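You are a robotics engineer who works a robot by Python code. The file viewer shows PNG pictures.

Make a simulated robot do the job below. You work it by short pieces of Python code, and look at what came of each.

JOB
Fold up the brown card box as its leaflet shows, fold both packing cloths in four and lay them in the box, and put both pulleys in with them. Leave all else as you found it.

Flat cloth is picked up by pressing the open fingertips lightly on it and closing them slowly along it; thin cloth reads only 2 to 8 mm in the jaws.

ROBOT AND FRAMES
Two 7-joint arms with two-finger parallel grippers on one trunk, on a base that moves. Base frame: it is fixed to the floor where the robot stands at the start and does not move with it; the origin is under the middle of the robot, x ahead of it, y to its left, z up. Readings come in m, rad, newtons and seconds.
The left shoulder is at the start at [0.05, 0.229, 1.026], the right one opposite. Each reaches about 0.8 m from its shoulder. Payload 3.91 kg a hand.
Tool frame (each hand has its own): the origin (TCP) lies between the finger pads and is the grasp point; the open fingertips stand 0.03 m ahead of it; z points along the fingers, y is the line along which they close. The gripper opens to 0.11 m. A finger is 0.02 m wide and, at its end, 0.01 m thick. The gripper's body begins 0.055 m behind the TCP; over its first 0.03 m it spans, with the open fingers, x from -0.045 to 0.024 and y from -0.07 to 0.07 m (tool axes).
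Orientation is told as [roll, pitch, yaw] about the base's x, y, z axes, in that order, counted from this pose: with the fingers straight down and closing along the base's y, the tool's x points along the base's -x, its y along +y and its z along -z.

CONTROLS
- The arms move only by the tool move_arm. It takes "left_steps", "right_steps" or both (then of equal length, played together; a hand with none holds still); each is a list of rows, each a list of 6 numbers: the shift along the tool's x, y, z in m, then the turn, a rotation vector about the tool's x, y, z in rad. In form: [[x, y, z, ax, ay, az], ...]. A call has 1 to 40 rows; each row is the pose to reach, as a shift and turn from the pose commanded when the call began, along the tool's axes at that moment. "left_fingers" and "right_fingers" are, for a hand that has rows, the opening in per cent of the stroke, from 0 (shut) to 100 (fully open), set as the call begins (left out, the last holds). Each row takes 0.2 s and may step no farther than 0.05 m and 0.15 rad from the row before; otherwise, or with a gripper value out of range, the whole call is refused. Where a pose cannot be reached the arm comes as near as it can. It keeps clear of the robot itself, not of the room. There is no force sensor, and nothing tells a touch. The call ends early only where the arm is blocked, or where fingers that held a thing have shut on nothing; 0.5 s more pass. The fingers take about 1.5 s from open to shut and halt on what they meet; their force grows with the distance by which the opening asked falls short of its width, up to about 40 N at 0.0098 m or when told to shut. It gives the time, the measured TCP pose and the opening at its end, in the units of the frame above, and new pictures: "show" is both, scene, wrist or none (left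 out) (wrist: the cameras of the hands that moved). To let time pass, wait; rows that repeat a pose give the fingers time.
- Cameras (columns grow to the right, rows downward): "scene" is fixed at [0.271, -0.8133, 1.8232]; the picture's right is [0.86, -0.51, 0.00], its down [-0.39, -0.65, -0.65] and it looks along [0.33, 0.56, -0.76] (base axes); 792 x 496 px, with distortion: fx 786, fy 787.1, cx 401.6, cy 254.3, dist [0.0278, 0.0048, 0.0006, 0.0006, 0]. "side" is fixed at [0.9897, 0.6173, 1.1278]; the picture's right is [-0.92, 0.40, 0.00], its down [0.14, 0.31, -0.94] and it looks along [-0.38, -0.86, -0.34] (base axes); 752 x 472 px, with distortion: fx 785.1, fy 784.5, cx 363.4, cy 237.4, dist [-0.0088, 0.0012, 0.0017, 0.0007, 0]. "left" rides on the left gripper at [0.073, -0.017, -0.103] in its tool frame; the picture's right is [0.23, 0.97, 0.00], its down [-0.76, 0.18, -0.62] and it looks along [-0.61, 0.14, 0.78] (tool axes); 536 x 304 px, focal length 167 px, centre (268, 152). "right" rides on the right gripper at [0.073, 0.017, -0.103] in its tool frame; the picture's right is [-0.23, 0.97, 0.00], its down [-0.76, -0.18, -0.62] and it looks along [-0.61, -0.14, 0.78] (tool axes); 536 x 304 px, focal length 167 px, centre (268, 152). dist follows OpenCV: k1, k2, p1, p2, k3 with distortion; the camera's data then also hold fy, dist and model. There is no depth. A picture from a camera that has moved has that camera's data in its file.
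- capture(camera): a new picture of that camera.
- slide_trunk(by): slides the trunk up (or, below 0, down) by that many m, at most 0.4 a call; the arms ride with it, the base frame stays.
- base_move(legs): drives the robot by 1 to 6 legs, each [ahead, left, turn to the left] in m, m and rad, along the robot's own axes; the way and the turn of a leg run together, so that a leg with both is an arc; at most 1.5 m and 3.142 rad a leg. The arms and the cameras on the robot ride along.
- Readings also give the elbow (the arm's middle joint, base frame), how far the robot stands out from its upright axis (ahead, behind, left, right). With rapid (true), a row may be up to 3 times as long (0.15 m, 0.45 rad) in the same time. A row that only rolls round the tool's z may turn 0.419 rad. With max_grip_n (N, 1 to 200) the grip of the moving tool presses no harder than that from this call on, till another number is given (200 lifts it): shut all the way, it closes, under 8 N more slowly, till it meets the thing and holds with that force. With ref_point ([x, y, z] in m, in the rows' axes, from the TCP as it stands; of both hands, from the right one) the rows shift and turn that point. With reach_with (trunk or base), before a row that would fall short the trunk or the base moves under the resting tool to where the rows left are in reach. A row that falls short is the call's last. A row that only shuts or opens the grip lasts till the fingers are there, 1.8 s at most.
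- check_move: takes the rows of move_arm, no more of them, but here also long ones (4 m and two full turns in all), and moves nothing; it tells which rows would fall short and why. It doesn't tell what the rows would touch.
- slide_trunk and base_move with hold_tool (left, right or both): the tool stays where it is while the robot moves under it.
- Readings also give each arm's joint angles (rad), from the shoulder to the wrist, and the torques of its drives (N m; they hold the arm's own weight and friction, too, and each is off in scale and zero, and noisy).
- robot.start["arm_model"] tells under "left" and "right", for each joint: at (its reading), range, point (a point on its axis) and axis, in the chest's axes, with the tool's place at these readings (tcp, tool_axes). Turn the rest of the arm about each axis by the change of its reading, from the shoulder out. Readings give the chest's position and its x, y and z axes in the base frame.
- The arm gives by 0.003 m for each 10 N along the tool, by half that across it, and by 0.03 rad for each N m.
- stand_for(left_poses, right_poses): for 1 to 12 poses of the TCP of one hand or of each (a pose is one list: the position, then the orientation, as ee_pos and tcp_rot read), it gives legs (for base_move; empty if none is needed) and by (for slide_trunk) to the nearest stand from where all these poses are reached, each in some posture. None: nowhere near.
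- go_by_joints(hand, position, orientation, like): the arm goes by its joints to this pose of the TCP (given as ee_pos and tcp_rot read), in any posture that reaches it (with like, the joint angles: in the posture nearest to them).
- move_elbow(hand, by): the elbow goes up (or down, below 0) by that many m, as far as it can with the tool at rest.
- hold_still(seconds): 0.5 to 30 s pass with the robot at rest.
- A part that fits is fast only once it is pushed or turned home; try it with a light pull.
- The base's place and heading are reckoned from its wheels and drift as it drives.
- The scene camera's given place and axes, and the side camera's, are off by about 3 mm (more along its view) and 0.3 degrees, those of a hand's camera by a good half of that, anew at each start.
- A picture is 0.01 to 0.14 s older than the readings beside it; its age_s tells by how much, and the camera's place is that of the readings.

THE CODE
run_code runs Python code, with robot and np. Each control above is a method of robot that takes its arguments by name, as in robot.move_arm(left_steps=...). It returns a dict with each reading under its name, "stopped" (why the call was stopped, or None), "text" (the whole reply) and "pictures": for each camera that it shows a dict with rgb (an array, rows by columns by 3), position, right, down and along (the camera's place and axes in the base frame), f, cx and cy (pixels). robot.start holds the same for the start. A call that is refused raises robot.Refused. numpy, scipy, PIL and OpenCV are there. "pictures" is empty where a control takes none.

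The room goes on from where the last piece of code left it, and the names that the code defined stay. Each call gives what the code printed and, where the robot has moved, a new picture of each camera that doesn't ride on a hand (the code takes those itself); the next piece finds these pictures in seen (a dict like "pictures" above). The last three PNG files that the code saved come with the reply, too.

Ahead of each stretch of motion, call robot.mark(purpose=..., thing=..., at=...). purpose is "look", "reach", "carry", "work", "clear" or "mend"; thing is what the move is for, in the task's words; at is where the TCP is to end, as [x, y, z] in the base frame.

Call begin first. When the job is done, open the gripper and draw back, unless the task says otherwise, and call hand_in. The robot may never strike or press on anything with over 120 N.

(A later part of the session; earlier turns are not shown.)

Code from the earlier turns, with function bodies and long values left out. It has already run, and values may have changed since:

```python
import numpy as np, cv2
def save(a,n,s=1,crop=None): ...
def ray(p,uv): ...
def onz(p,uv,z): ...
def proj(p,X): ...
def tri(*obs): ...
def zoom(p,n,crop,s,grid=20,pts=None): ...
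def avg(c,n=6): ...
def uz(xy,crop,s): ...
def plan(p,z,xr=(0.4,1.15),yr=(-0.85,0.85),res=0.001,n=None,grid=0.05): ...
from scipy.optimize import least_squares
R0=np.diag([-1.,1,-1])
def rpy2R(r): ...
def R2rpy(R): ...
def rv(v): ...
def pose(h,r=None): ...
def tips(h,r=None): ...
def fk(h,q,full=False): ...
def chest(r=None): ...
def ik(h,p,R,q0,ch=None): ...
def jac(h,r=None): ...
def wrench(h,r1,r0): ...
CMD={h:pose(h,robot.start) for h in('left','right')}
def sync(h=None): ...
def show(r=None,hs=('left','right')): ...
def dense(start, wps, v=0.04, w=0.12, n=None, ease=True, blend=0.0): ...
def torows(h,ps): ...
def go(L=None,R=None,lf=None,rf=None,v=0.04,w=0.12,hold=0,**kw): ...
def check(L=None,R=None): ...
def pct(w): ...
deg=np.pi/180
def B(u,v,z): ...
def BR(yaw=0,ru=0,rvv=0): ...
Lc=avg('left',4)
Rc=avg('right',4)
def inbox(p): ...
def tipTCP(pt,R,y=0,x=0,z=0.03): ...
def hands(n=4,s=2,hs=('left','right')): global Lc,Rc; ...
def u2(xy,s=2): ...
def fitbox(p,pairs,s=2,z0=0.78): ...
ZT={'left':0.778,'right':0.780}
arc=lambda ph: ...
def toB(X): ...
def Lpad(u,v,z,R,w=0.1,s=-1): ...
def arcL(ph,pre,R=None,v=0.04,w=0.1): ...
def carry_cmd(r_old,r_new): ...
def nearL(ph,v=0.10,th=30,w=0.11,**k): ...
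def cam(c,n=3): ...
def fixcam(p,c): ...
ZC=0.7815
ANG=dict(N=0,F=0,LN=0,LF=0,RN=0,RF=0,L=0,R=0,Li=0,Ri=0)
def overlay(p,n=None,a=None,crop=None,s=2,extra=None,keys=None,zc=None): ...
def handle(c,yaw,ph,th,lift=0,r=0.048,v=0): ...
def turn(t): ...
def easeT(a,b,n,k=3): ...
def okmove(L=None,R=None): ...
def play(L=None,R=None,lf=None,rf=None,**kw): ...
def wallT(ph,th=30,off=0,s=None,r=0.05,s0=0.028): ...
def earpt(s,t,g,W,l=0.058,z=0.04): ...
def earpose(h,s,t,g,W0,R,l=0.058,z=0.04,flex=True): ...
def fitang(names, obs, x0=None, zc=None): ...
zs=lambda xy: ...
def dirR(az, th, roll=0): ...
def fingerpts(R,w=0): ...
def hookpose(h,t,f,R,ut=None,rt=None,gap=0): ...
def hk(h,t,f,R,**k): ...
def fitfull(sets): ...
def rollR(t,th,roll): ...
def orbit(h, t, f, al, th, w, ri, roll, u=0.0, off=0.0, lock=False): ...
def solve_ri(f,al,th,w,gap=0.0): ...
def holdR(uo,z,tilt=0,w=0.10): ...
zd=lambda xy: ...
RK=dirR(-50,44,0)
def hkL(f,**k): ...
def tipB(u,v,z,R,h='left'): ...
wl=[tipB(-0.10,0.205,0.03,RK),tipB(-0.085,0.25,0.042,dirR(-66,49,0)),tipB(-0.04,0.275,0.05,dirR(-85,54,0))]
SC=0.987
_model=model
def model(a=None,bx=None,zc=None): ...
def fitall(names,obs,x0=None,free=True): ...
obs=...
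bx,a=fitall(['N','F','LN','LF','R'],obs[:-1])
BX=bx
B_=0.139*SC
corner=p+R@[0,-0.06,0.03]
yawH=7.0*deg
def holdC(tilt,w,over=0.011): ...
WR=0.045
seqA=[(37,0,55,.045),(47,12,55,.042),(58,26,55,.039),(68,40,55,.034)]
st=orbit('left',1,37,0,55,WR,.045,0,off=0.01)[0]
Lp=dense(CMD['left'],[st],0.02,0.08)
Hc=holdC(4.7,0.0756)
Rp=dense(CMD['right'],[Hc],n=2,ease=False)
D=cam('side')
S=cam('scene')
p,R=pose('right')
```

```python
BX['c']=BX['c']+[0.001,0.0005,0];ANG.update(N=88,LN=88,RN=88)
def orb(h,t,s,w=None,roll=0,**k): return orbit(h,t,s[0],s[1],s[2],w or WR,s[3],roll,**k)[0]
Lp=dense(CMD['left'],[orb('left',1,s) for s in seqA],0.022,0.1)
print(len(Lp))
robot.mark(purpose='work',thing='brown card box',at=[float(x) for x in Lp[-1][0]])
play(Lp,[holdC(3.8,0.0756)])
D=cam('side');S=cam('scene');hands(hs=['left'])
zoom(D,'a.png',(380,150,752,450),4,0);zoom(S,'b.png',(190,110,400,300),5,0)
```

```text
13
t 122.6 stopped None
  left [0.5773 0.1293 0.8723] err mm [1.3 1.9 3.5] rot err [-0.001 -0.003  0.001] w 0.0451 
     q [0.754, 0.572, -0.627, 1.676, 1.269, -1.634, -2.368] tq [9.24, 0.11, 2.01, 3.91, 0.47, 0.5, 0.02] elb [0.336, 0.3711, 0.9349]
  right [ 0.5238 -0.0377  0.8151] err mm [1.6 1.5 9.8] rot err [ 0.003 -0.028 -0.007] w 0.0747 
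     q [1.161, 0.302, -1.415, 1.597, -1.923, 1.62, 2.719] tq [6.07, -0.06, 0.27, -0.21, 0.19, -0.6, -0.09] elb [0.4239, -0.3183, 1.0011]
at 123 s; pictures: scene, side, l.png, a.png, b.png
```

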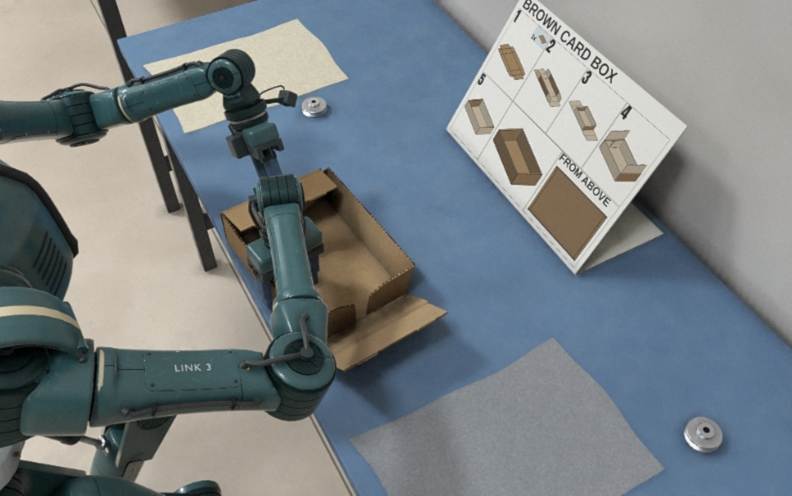

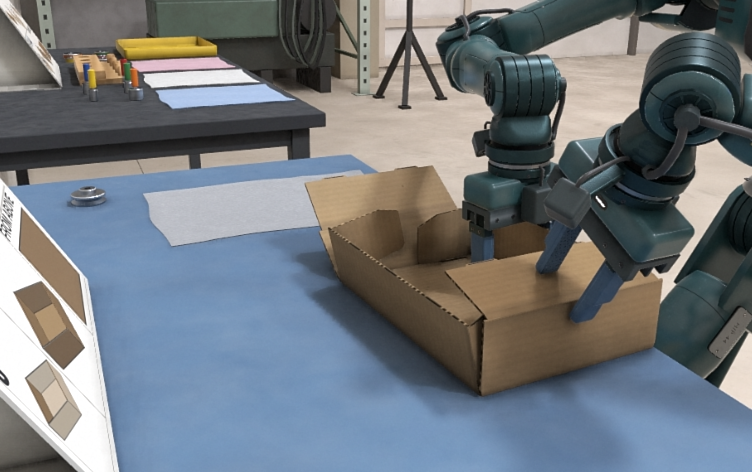

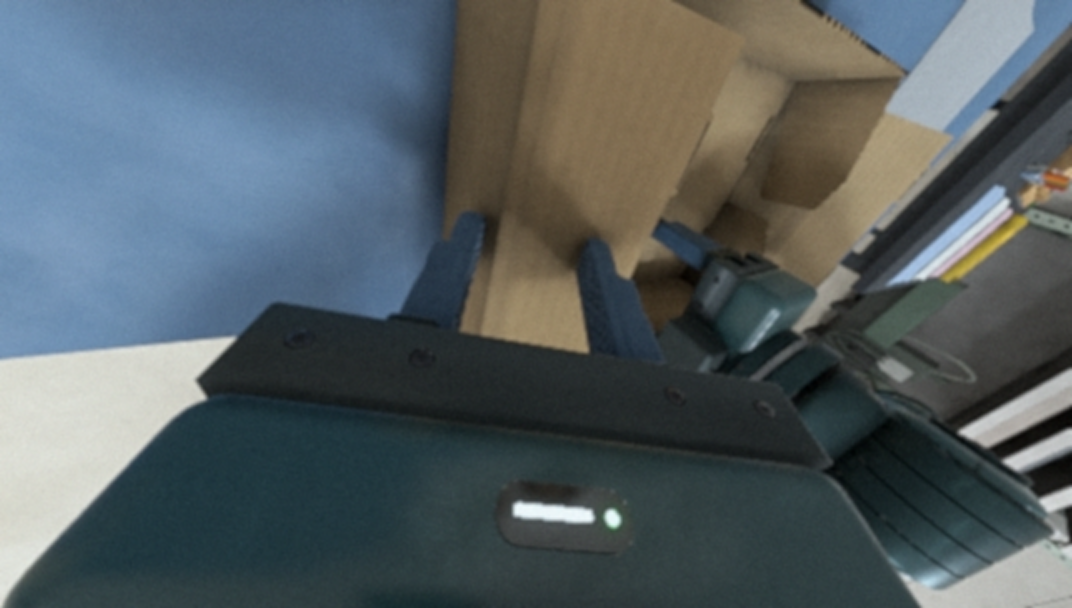

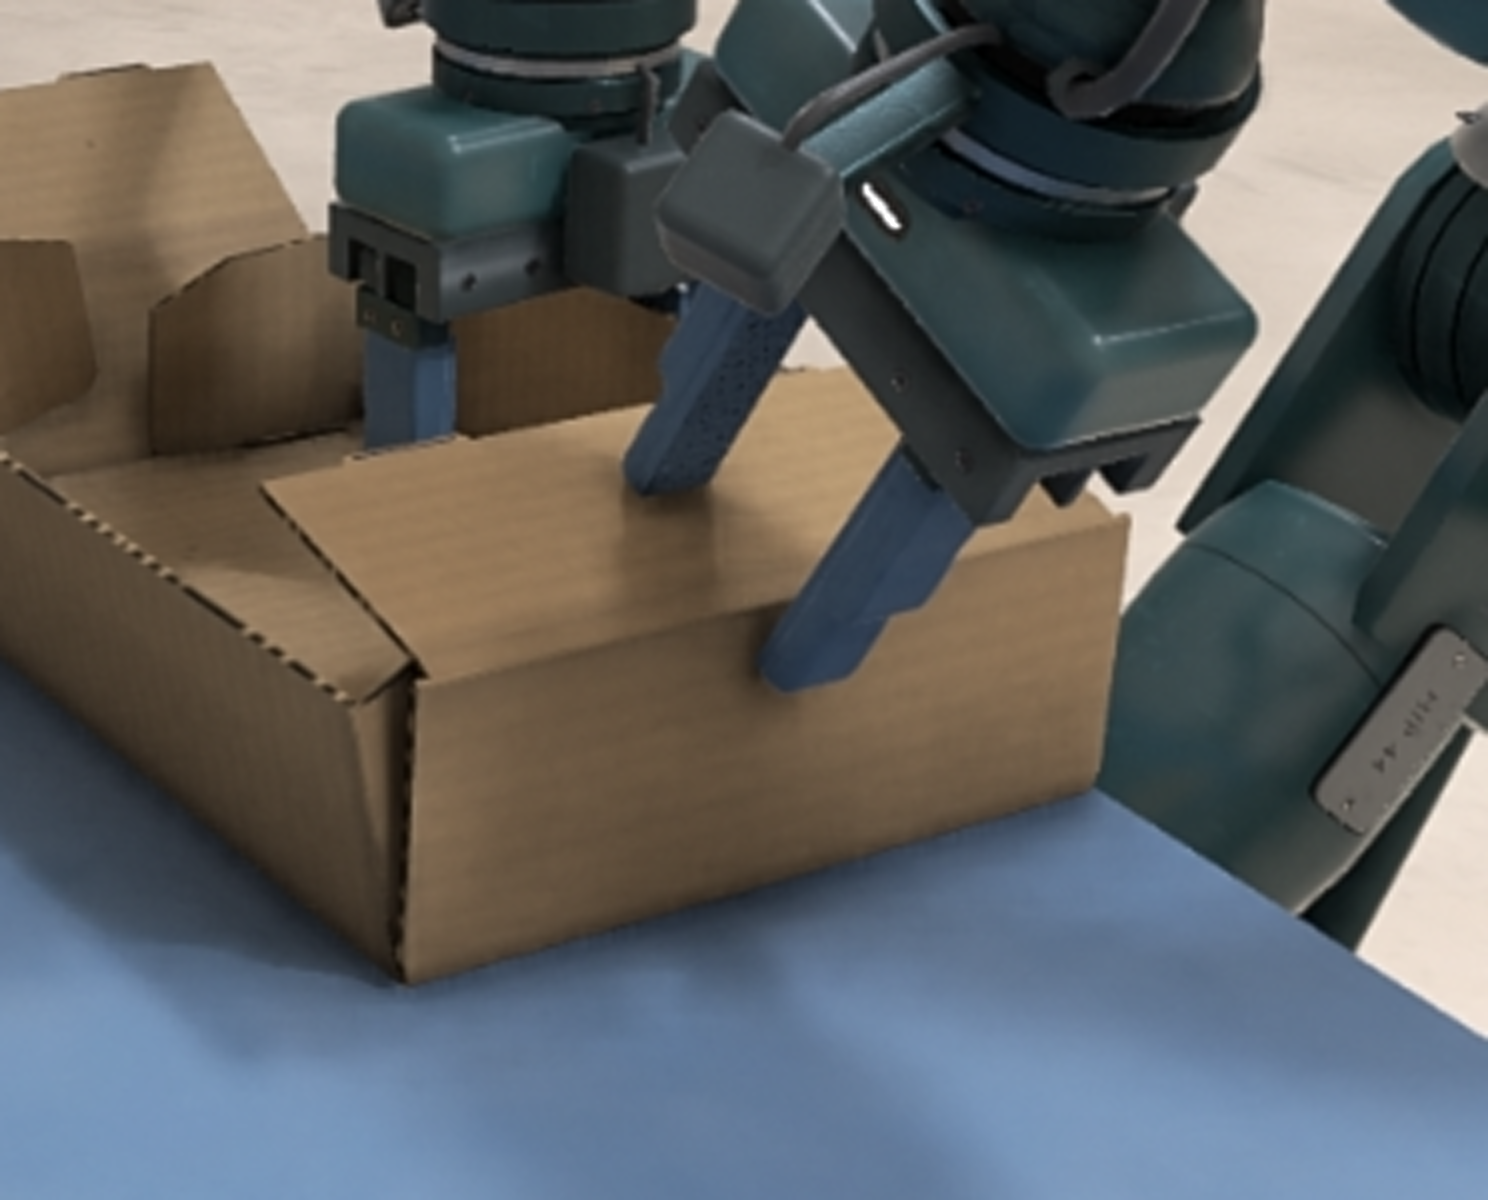

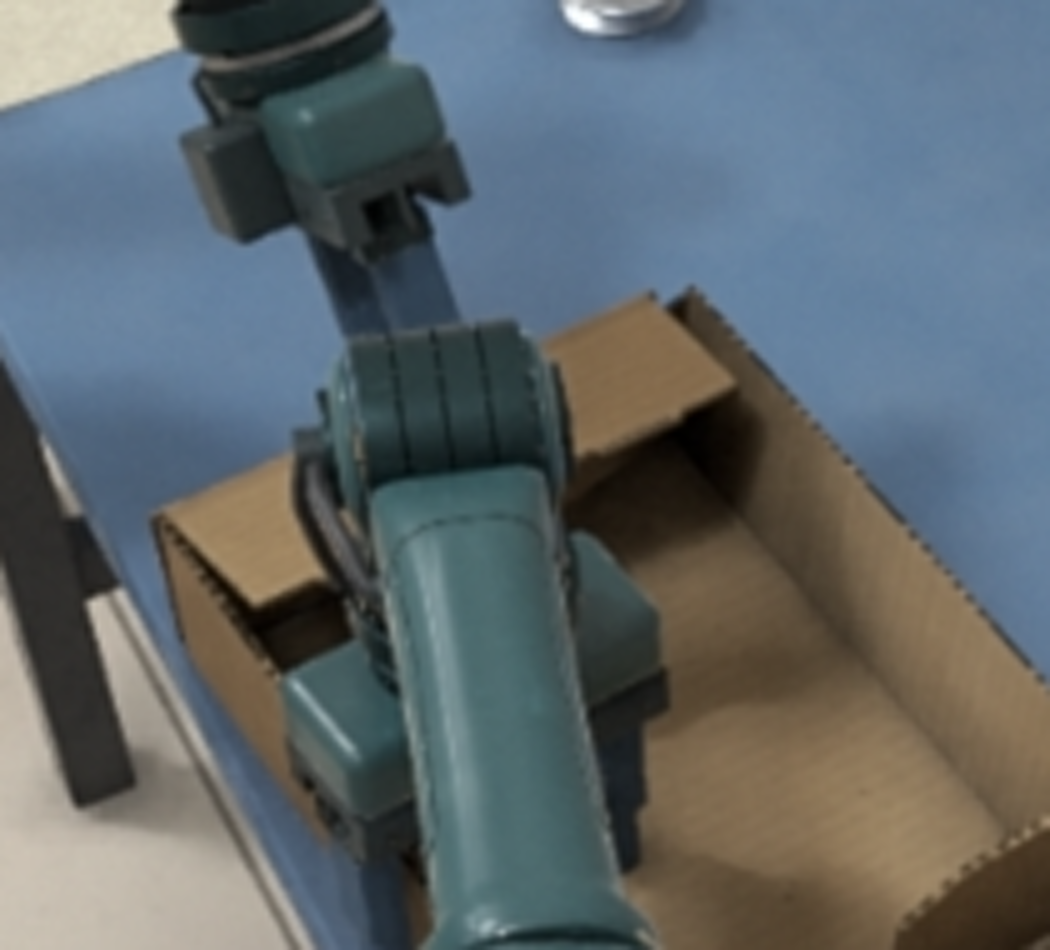

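```python
zd=lambda xy:uz(xy,(380,150),4)
ANG.update(L=89,Li=80,F=79,LF=98)
a=fitang(['L','Li','F'],[(D,'Li',2,zd((263,484))),(D,'L',2,zd((420,685))),(D,'F',2,zd((355,703)))]);ANG.update(a)
seqB=[]
for f,al,th in[(88.5,100,22),(88.5,110,16),(88.5,119,11),(88.5,126,7)]: seqB.append((f,al,th,solve_ri(f,al,th,WR)))
print(np.round(seqB,3))
Lp=[orb('left',1,s) for s in seqB]
robot.mark(purpose='work',thing='brown card box',at=[float(x) for x in Lp[-1][0]])
play(Lp)
D=cam('side');S=cam('scene');hands(hs=['left'])
zoom(D,'a.png',(380,150,752,450),4,0);zoom(S,'b.png',(190,110,400,300),5,0)
```

```text
{'L': np.float64(91.4), 'Li': np.float64(77.4), 'F': np.float64(75.1)} [-0.5 -0.1  0.2  0.5  0.1  0.2]
[[8.85e+01 1.00e+02 2.20e+01 3.70e-02]
 [8.85e+01 1.10e+02 1.60e+01 3.90e-02]
 [8.85e+01 1.19e+02 1.10e+01 4.30e-02]
 [8.85e+01 1.26e+02 7.00e+00 4.60e-02]]
t 123.8 stopped None
  left [0.5777 0.1155 0.8547] err mm [0.9 1.4 3.7] rot err [ 0.005 -0.005 -0.003] w 0.0459 
     q [0.904, 0.464, -0.862, 1.628, 1.042, -1.815, -2.229] tq [9.46, -1.68, 2.31, 3.0, 0.67, 0.84, -0.07] elb [0.3729, 0.3392, 0.953]
at 124 s; pictures: scene, side, l.png, a.png, b.png
```

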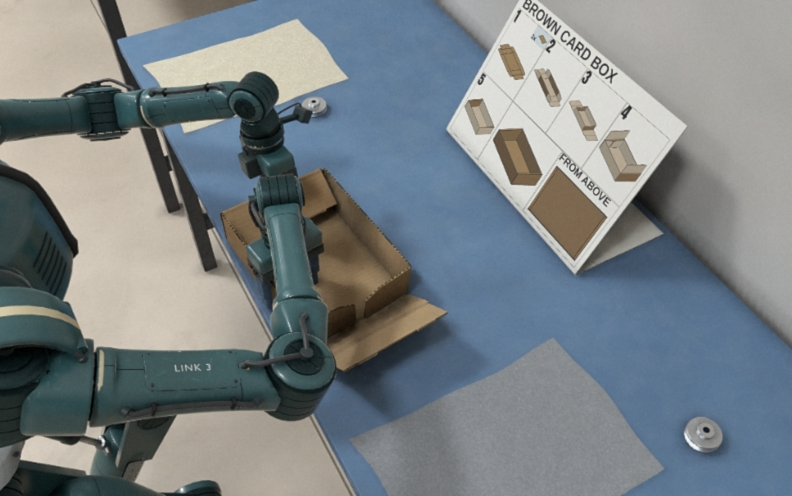

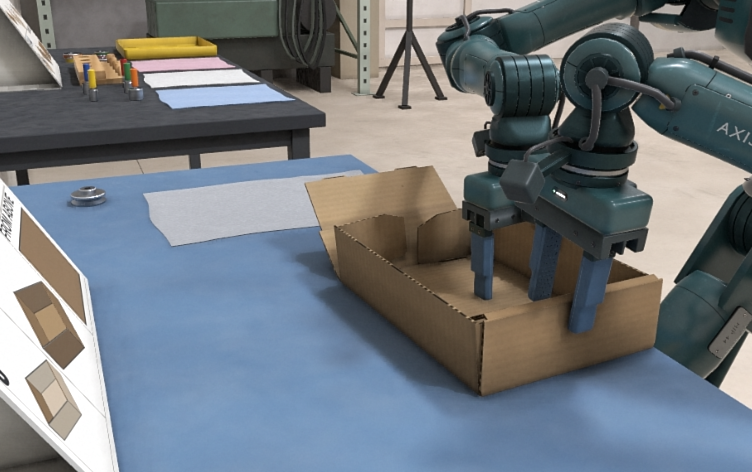

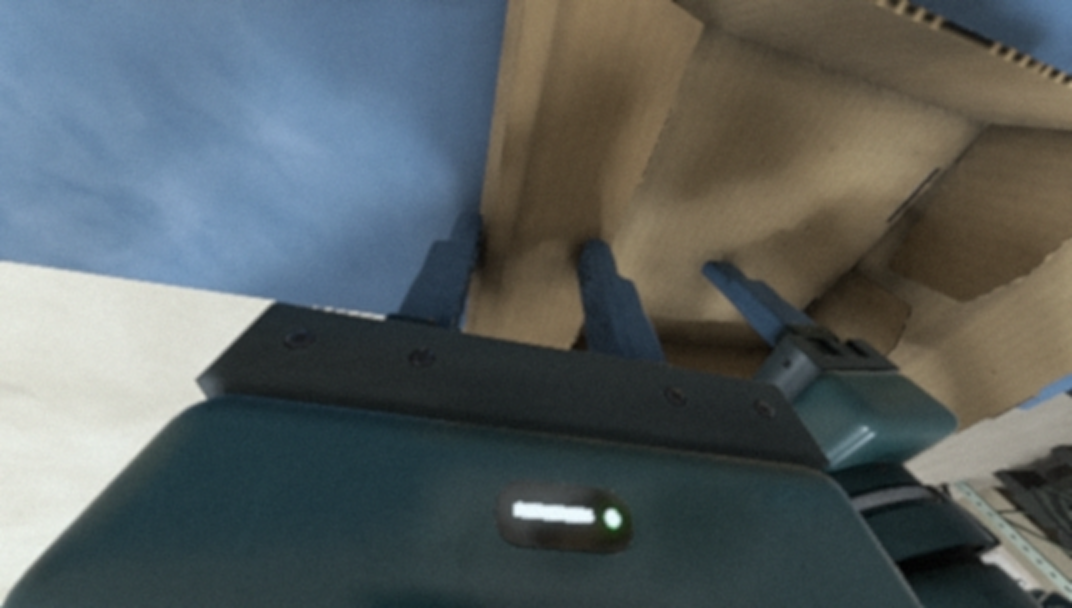

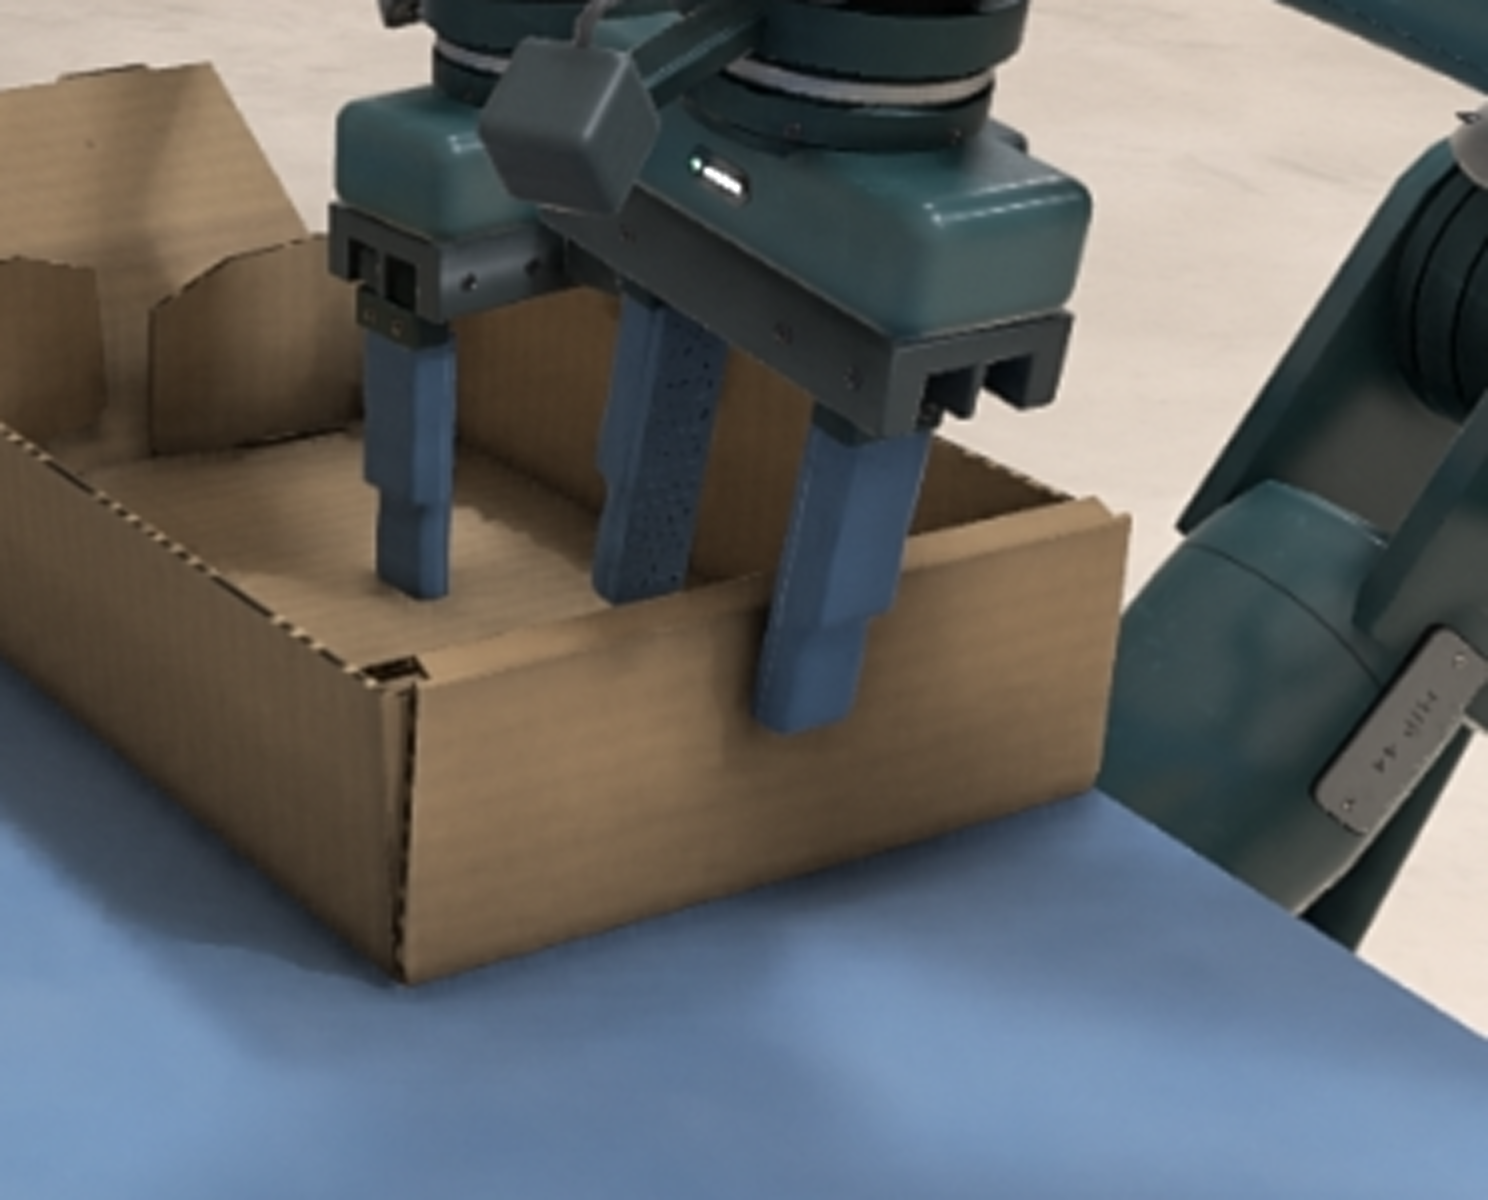

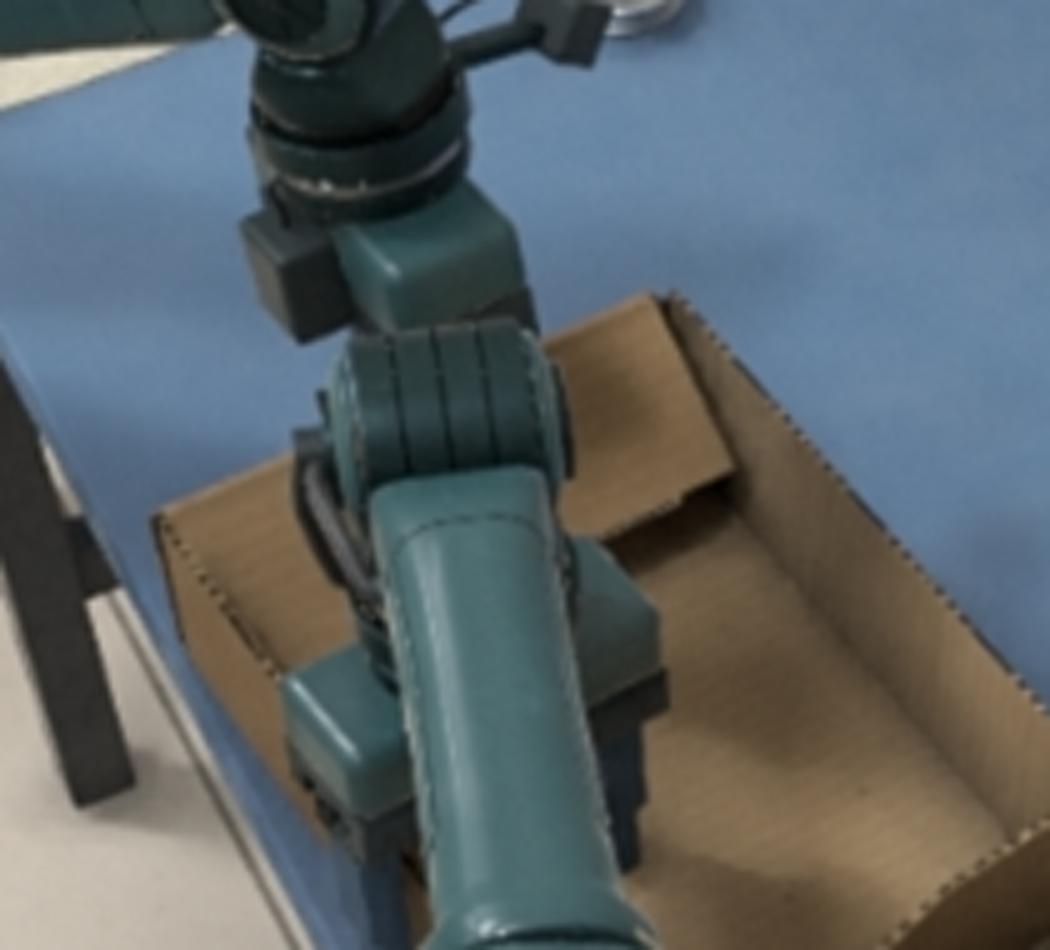

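```python
seqC=[]
for f,al,th in[(88.5,133,3),(88,139,0.5),(88,142,0)]: seqC.append((f,al,th,solve_ri(f,al,th,WR)))
print(np.round(seqC,3))
Lp=[orb('left',1,s) for s in seqC]
Rz=rollR(1,0,0)
def pinch(h,t,a,z,R,u=0): return (tipTCP(B(u,t*(B_+a),ZT[h]+0.00125+z),R),R)
print(toB(Lp[-1][0]+Rz@[0,0,.03])-[0,B_,ZT['left']+0.00125])
Lp+=[pinch('left',1,-0.015,0.020,Rz)]
robot.mark(purpose='work',thing='brown card box',at=[float(x) for x in pinch('left',1,-0.003,0.016,Rz)[0]])
play(Lp)
play([pinch('left',1,-0.008,0.017,Rz),pinch('left',1,-0.007,0.016,Rz)],lf=pct(0.022))
D=cam('side');S=cam('scene');hands(hs=['left'])
zoom(D,'a.png',(380,150,752,450),4,0);zoom(S,'b.png',(190,110,400,300),5,0)
```

```text
[[8.85e+01 1.33e+02 3.00e+00 5.10e-02]
 [8.80e+01 1.39e+02 5.00e-01 5.70e-02]
 [8.80e+01 1.42e+02 0.00e+00 6.00e-02]]
[-1.14439852e-17 -2.04142514e-02  2.39108890e-02]
STOPPED t: 125.6
left_ee_pos: [0.5789, 0.1143, 0.8299]
left_tcp_rot: [0.003, -0.004, -3.08]
left_gripper_width: 0.0451
left_joint angles: [0.956, 0.45, -1.005, 1.576, 1.016, -1.801, -2.187]
left_joint torques: [12.28, 1.09, 5.09, 3.25, 0.23, -0.35, -0.1]
left_elbow: [0.382, 0.3339, 0.962]
right_ee_pos: [0.5255, -0.0374, 0.8151]
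right_tcp_rot: [0.029, -0.002, 1.686]
right_gripper_width: 0.0755
right_joint angles: [1.164, 0.305, -1.417, 1.604, -1.93, 1.618, 2.726]
right_joint torques: [13.0, -1.48, 3.71, 2.02, 0.19, -0.13, -0.1]
right_elbow: [0.4239, -0.3183, 1.0011]
left joints allow a turn about the tool's z of: [0.873, -5.236]
trunk travel left (down, up): [-0.338, 0.165]
robot x, y, heading: [0.0965, -0.0188, 0.008]
stands out: [0.59, 0.3, 0.42, 0.36]
chest position: [0.0937, -0.0171, 1.1178]
chest axes: [[1.0, 0.0072, 0.0004], [-0.0072, 1.0, 0.0], [-0.0004, 0.0, 1.0]]
stopped in row 4 (left hand): the held thing left the tool; the commanded pose is now the measured one
t 126.3 stopped None
  left [0.5783 0.1218 0.8273] err mm [ 2.1 -1.7  2.1] rot err [-0.005  0.002  0.003] w 0.0222 
     q [0.946, 0.473, -1.002, 1.585, 1.018, -1.789, -2.199] tq [10.99, 1.88, 4.59, 3.37, 0.05, -0.39, 0.03] elb [0.3779, 0.34, 0.9609]
at 126 s; pictures: scene, side, l.png, a.png, b.png
```

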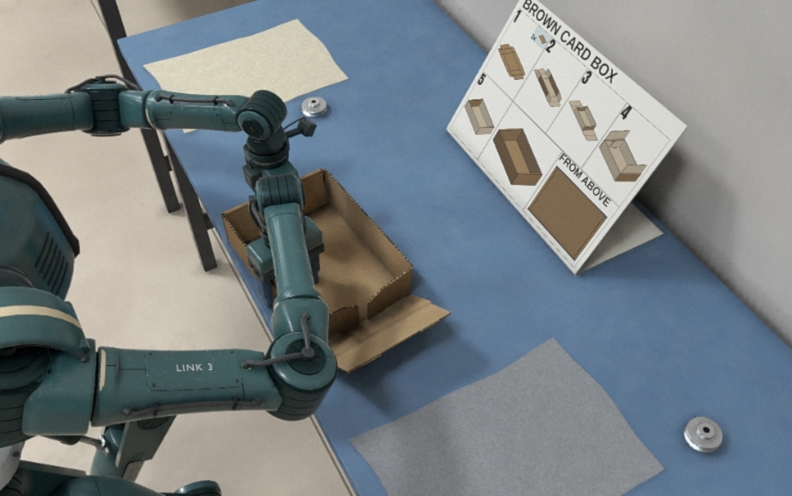

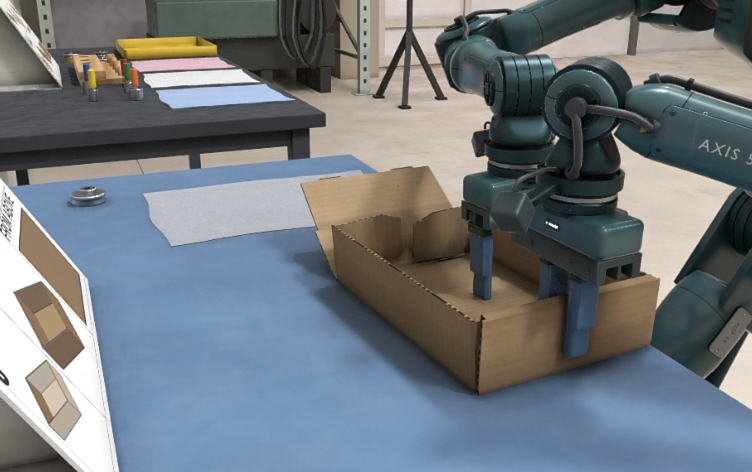

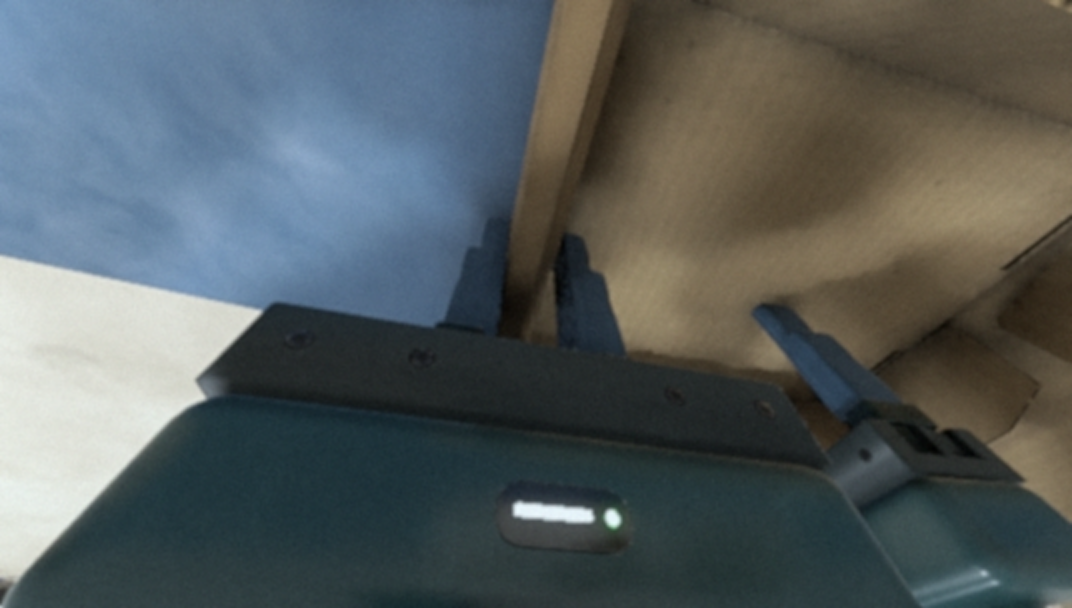

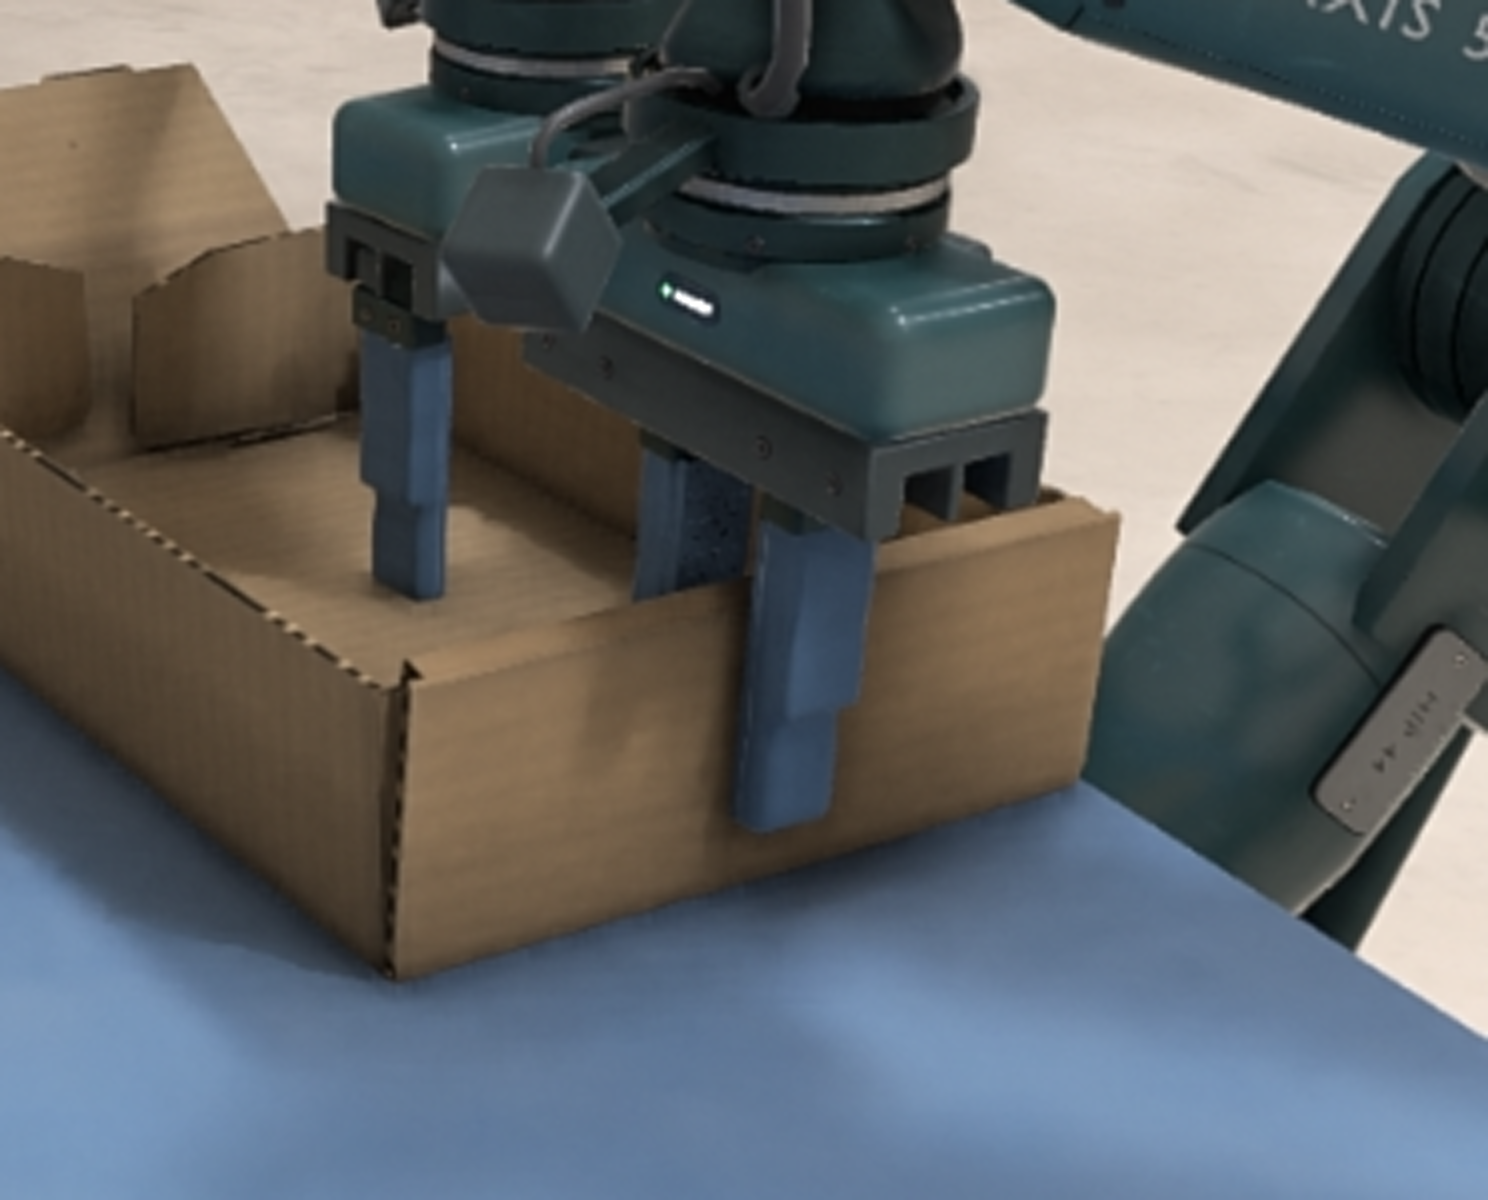

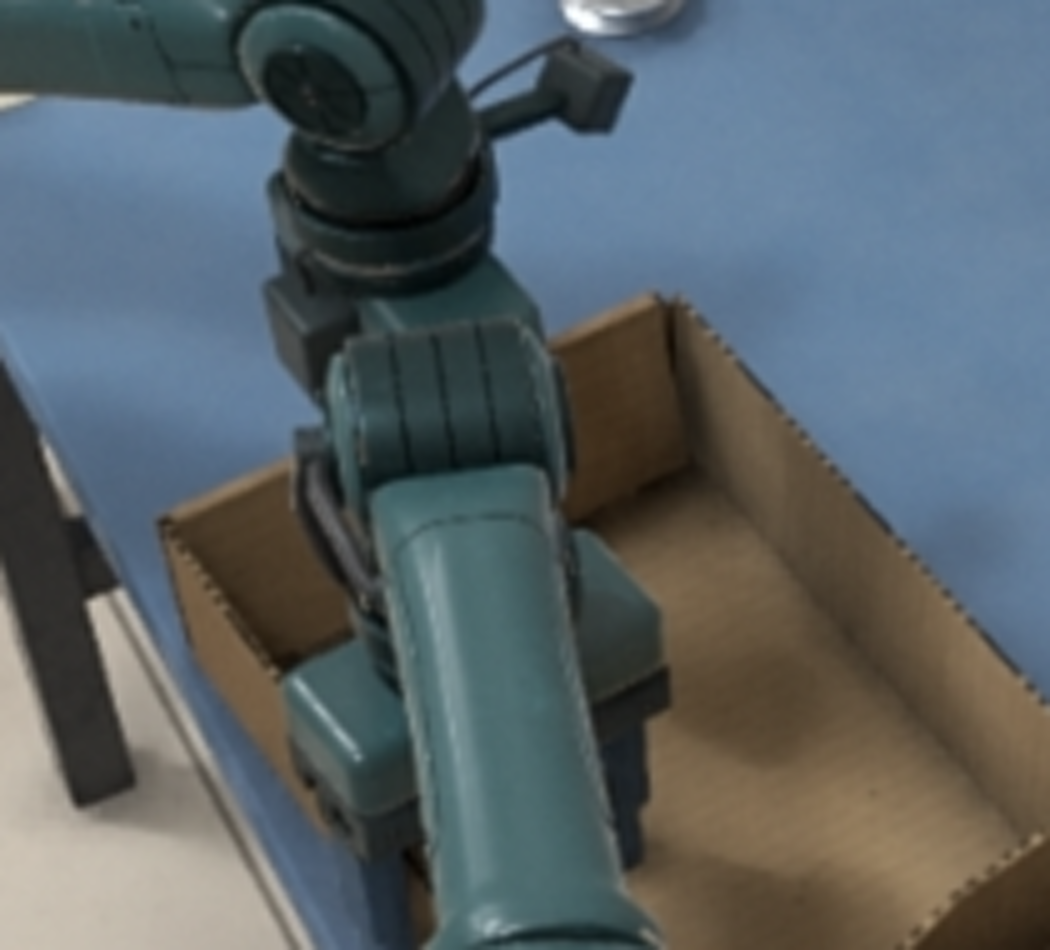

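```python
Sc=cam('scene');Dc=cam('side');hands()
zoom(Sc,'s.png',(0,0,792,496),2,grid=50)
zoom(Dc,'d.png',(0,0,752,472),2,grid=50)
```

```text
at 126 s; pictures: r.png, s.png, d.png
```

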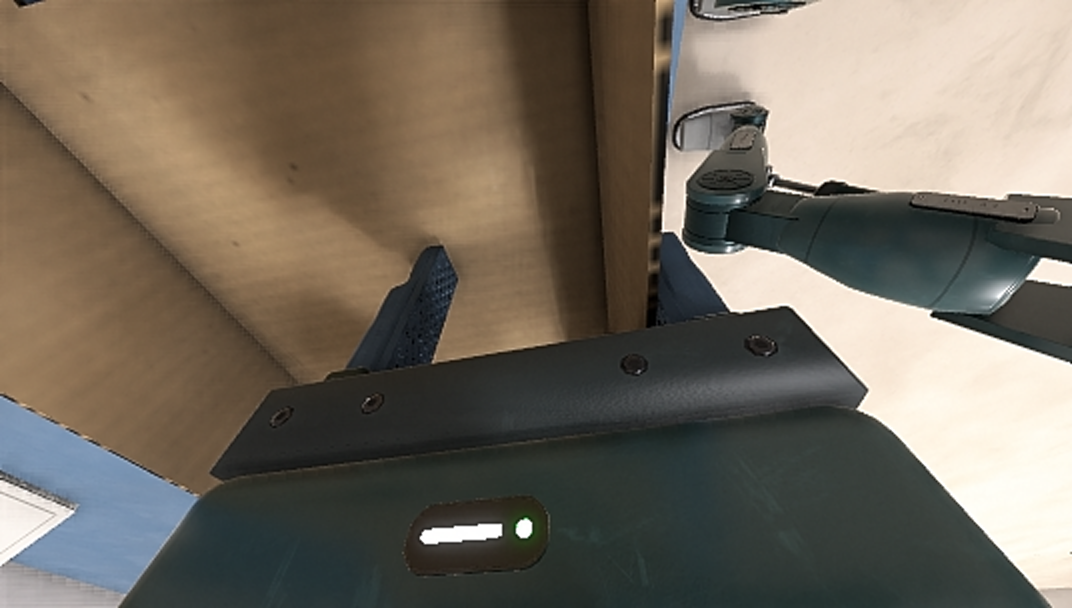

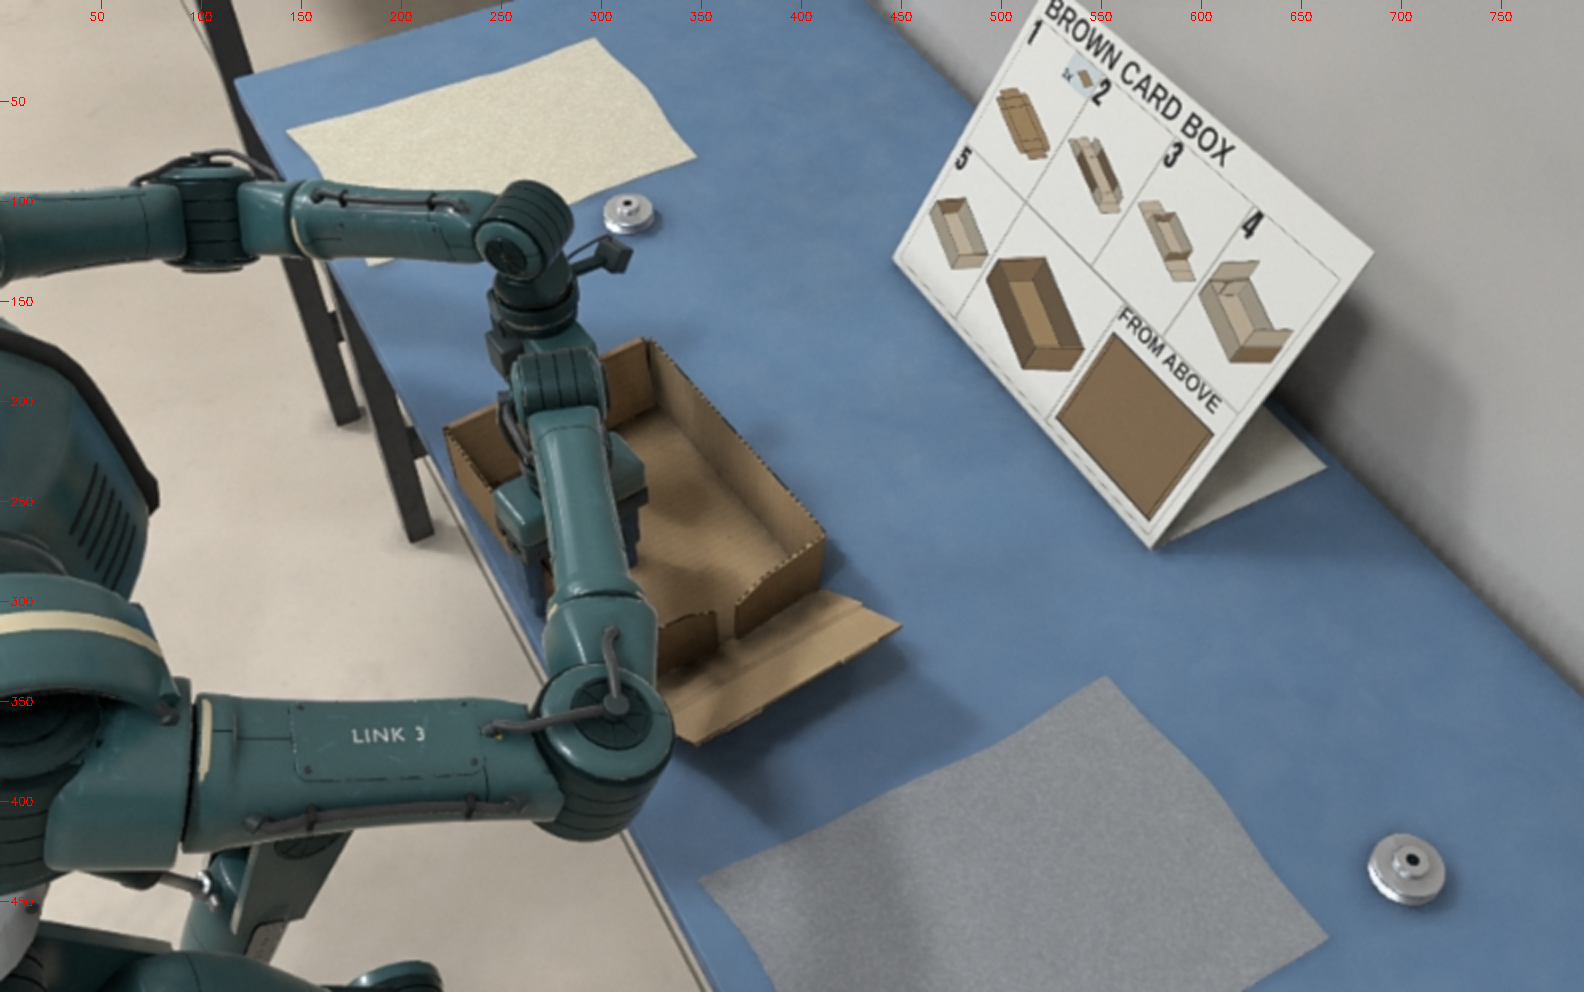

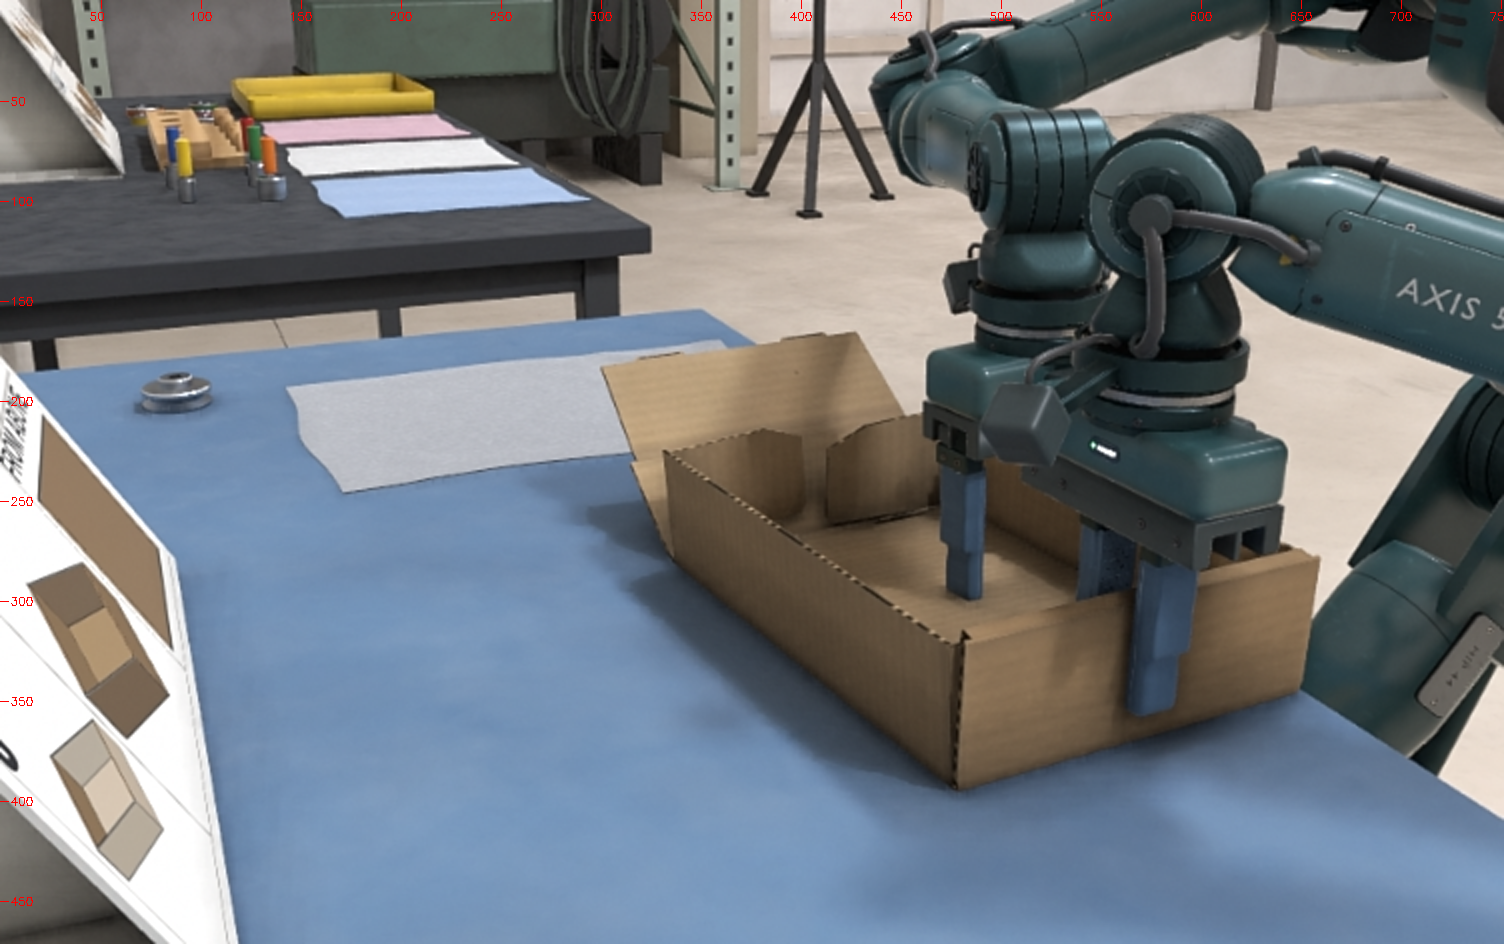

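View l.png

```text
The path l.png is not an absolute path, it should start with `/`. Maybe you meant /l.png?
```

```python
import os;print(os.getcwd())
zoom(Lc,'l.png',(0,0,536,304),3,grid=50)
zoom(Sc,'s.png',(200,140,430,390),5,grid=20)
overlay(Dc,'d.png',{'L':90,'Li':165,'F':88,'LF':90,'LN':90},(290,150,700,420),4)
```

```text
/workdir/runs/start0
at 126 s; pictures: l.png, s.png, d.png
```

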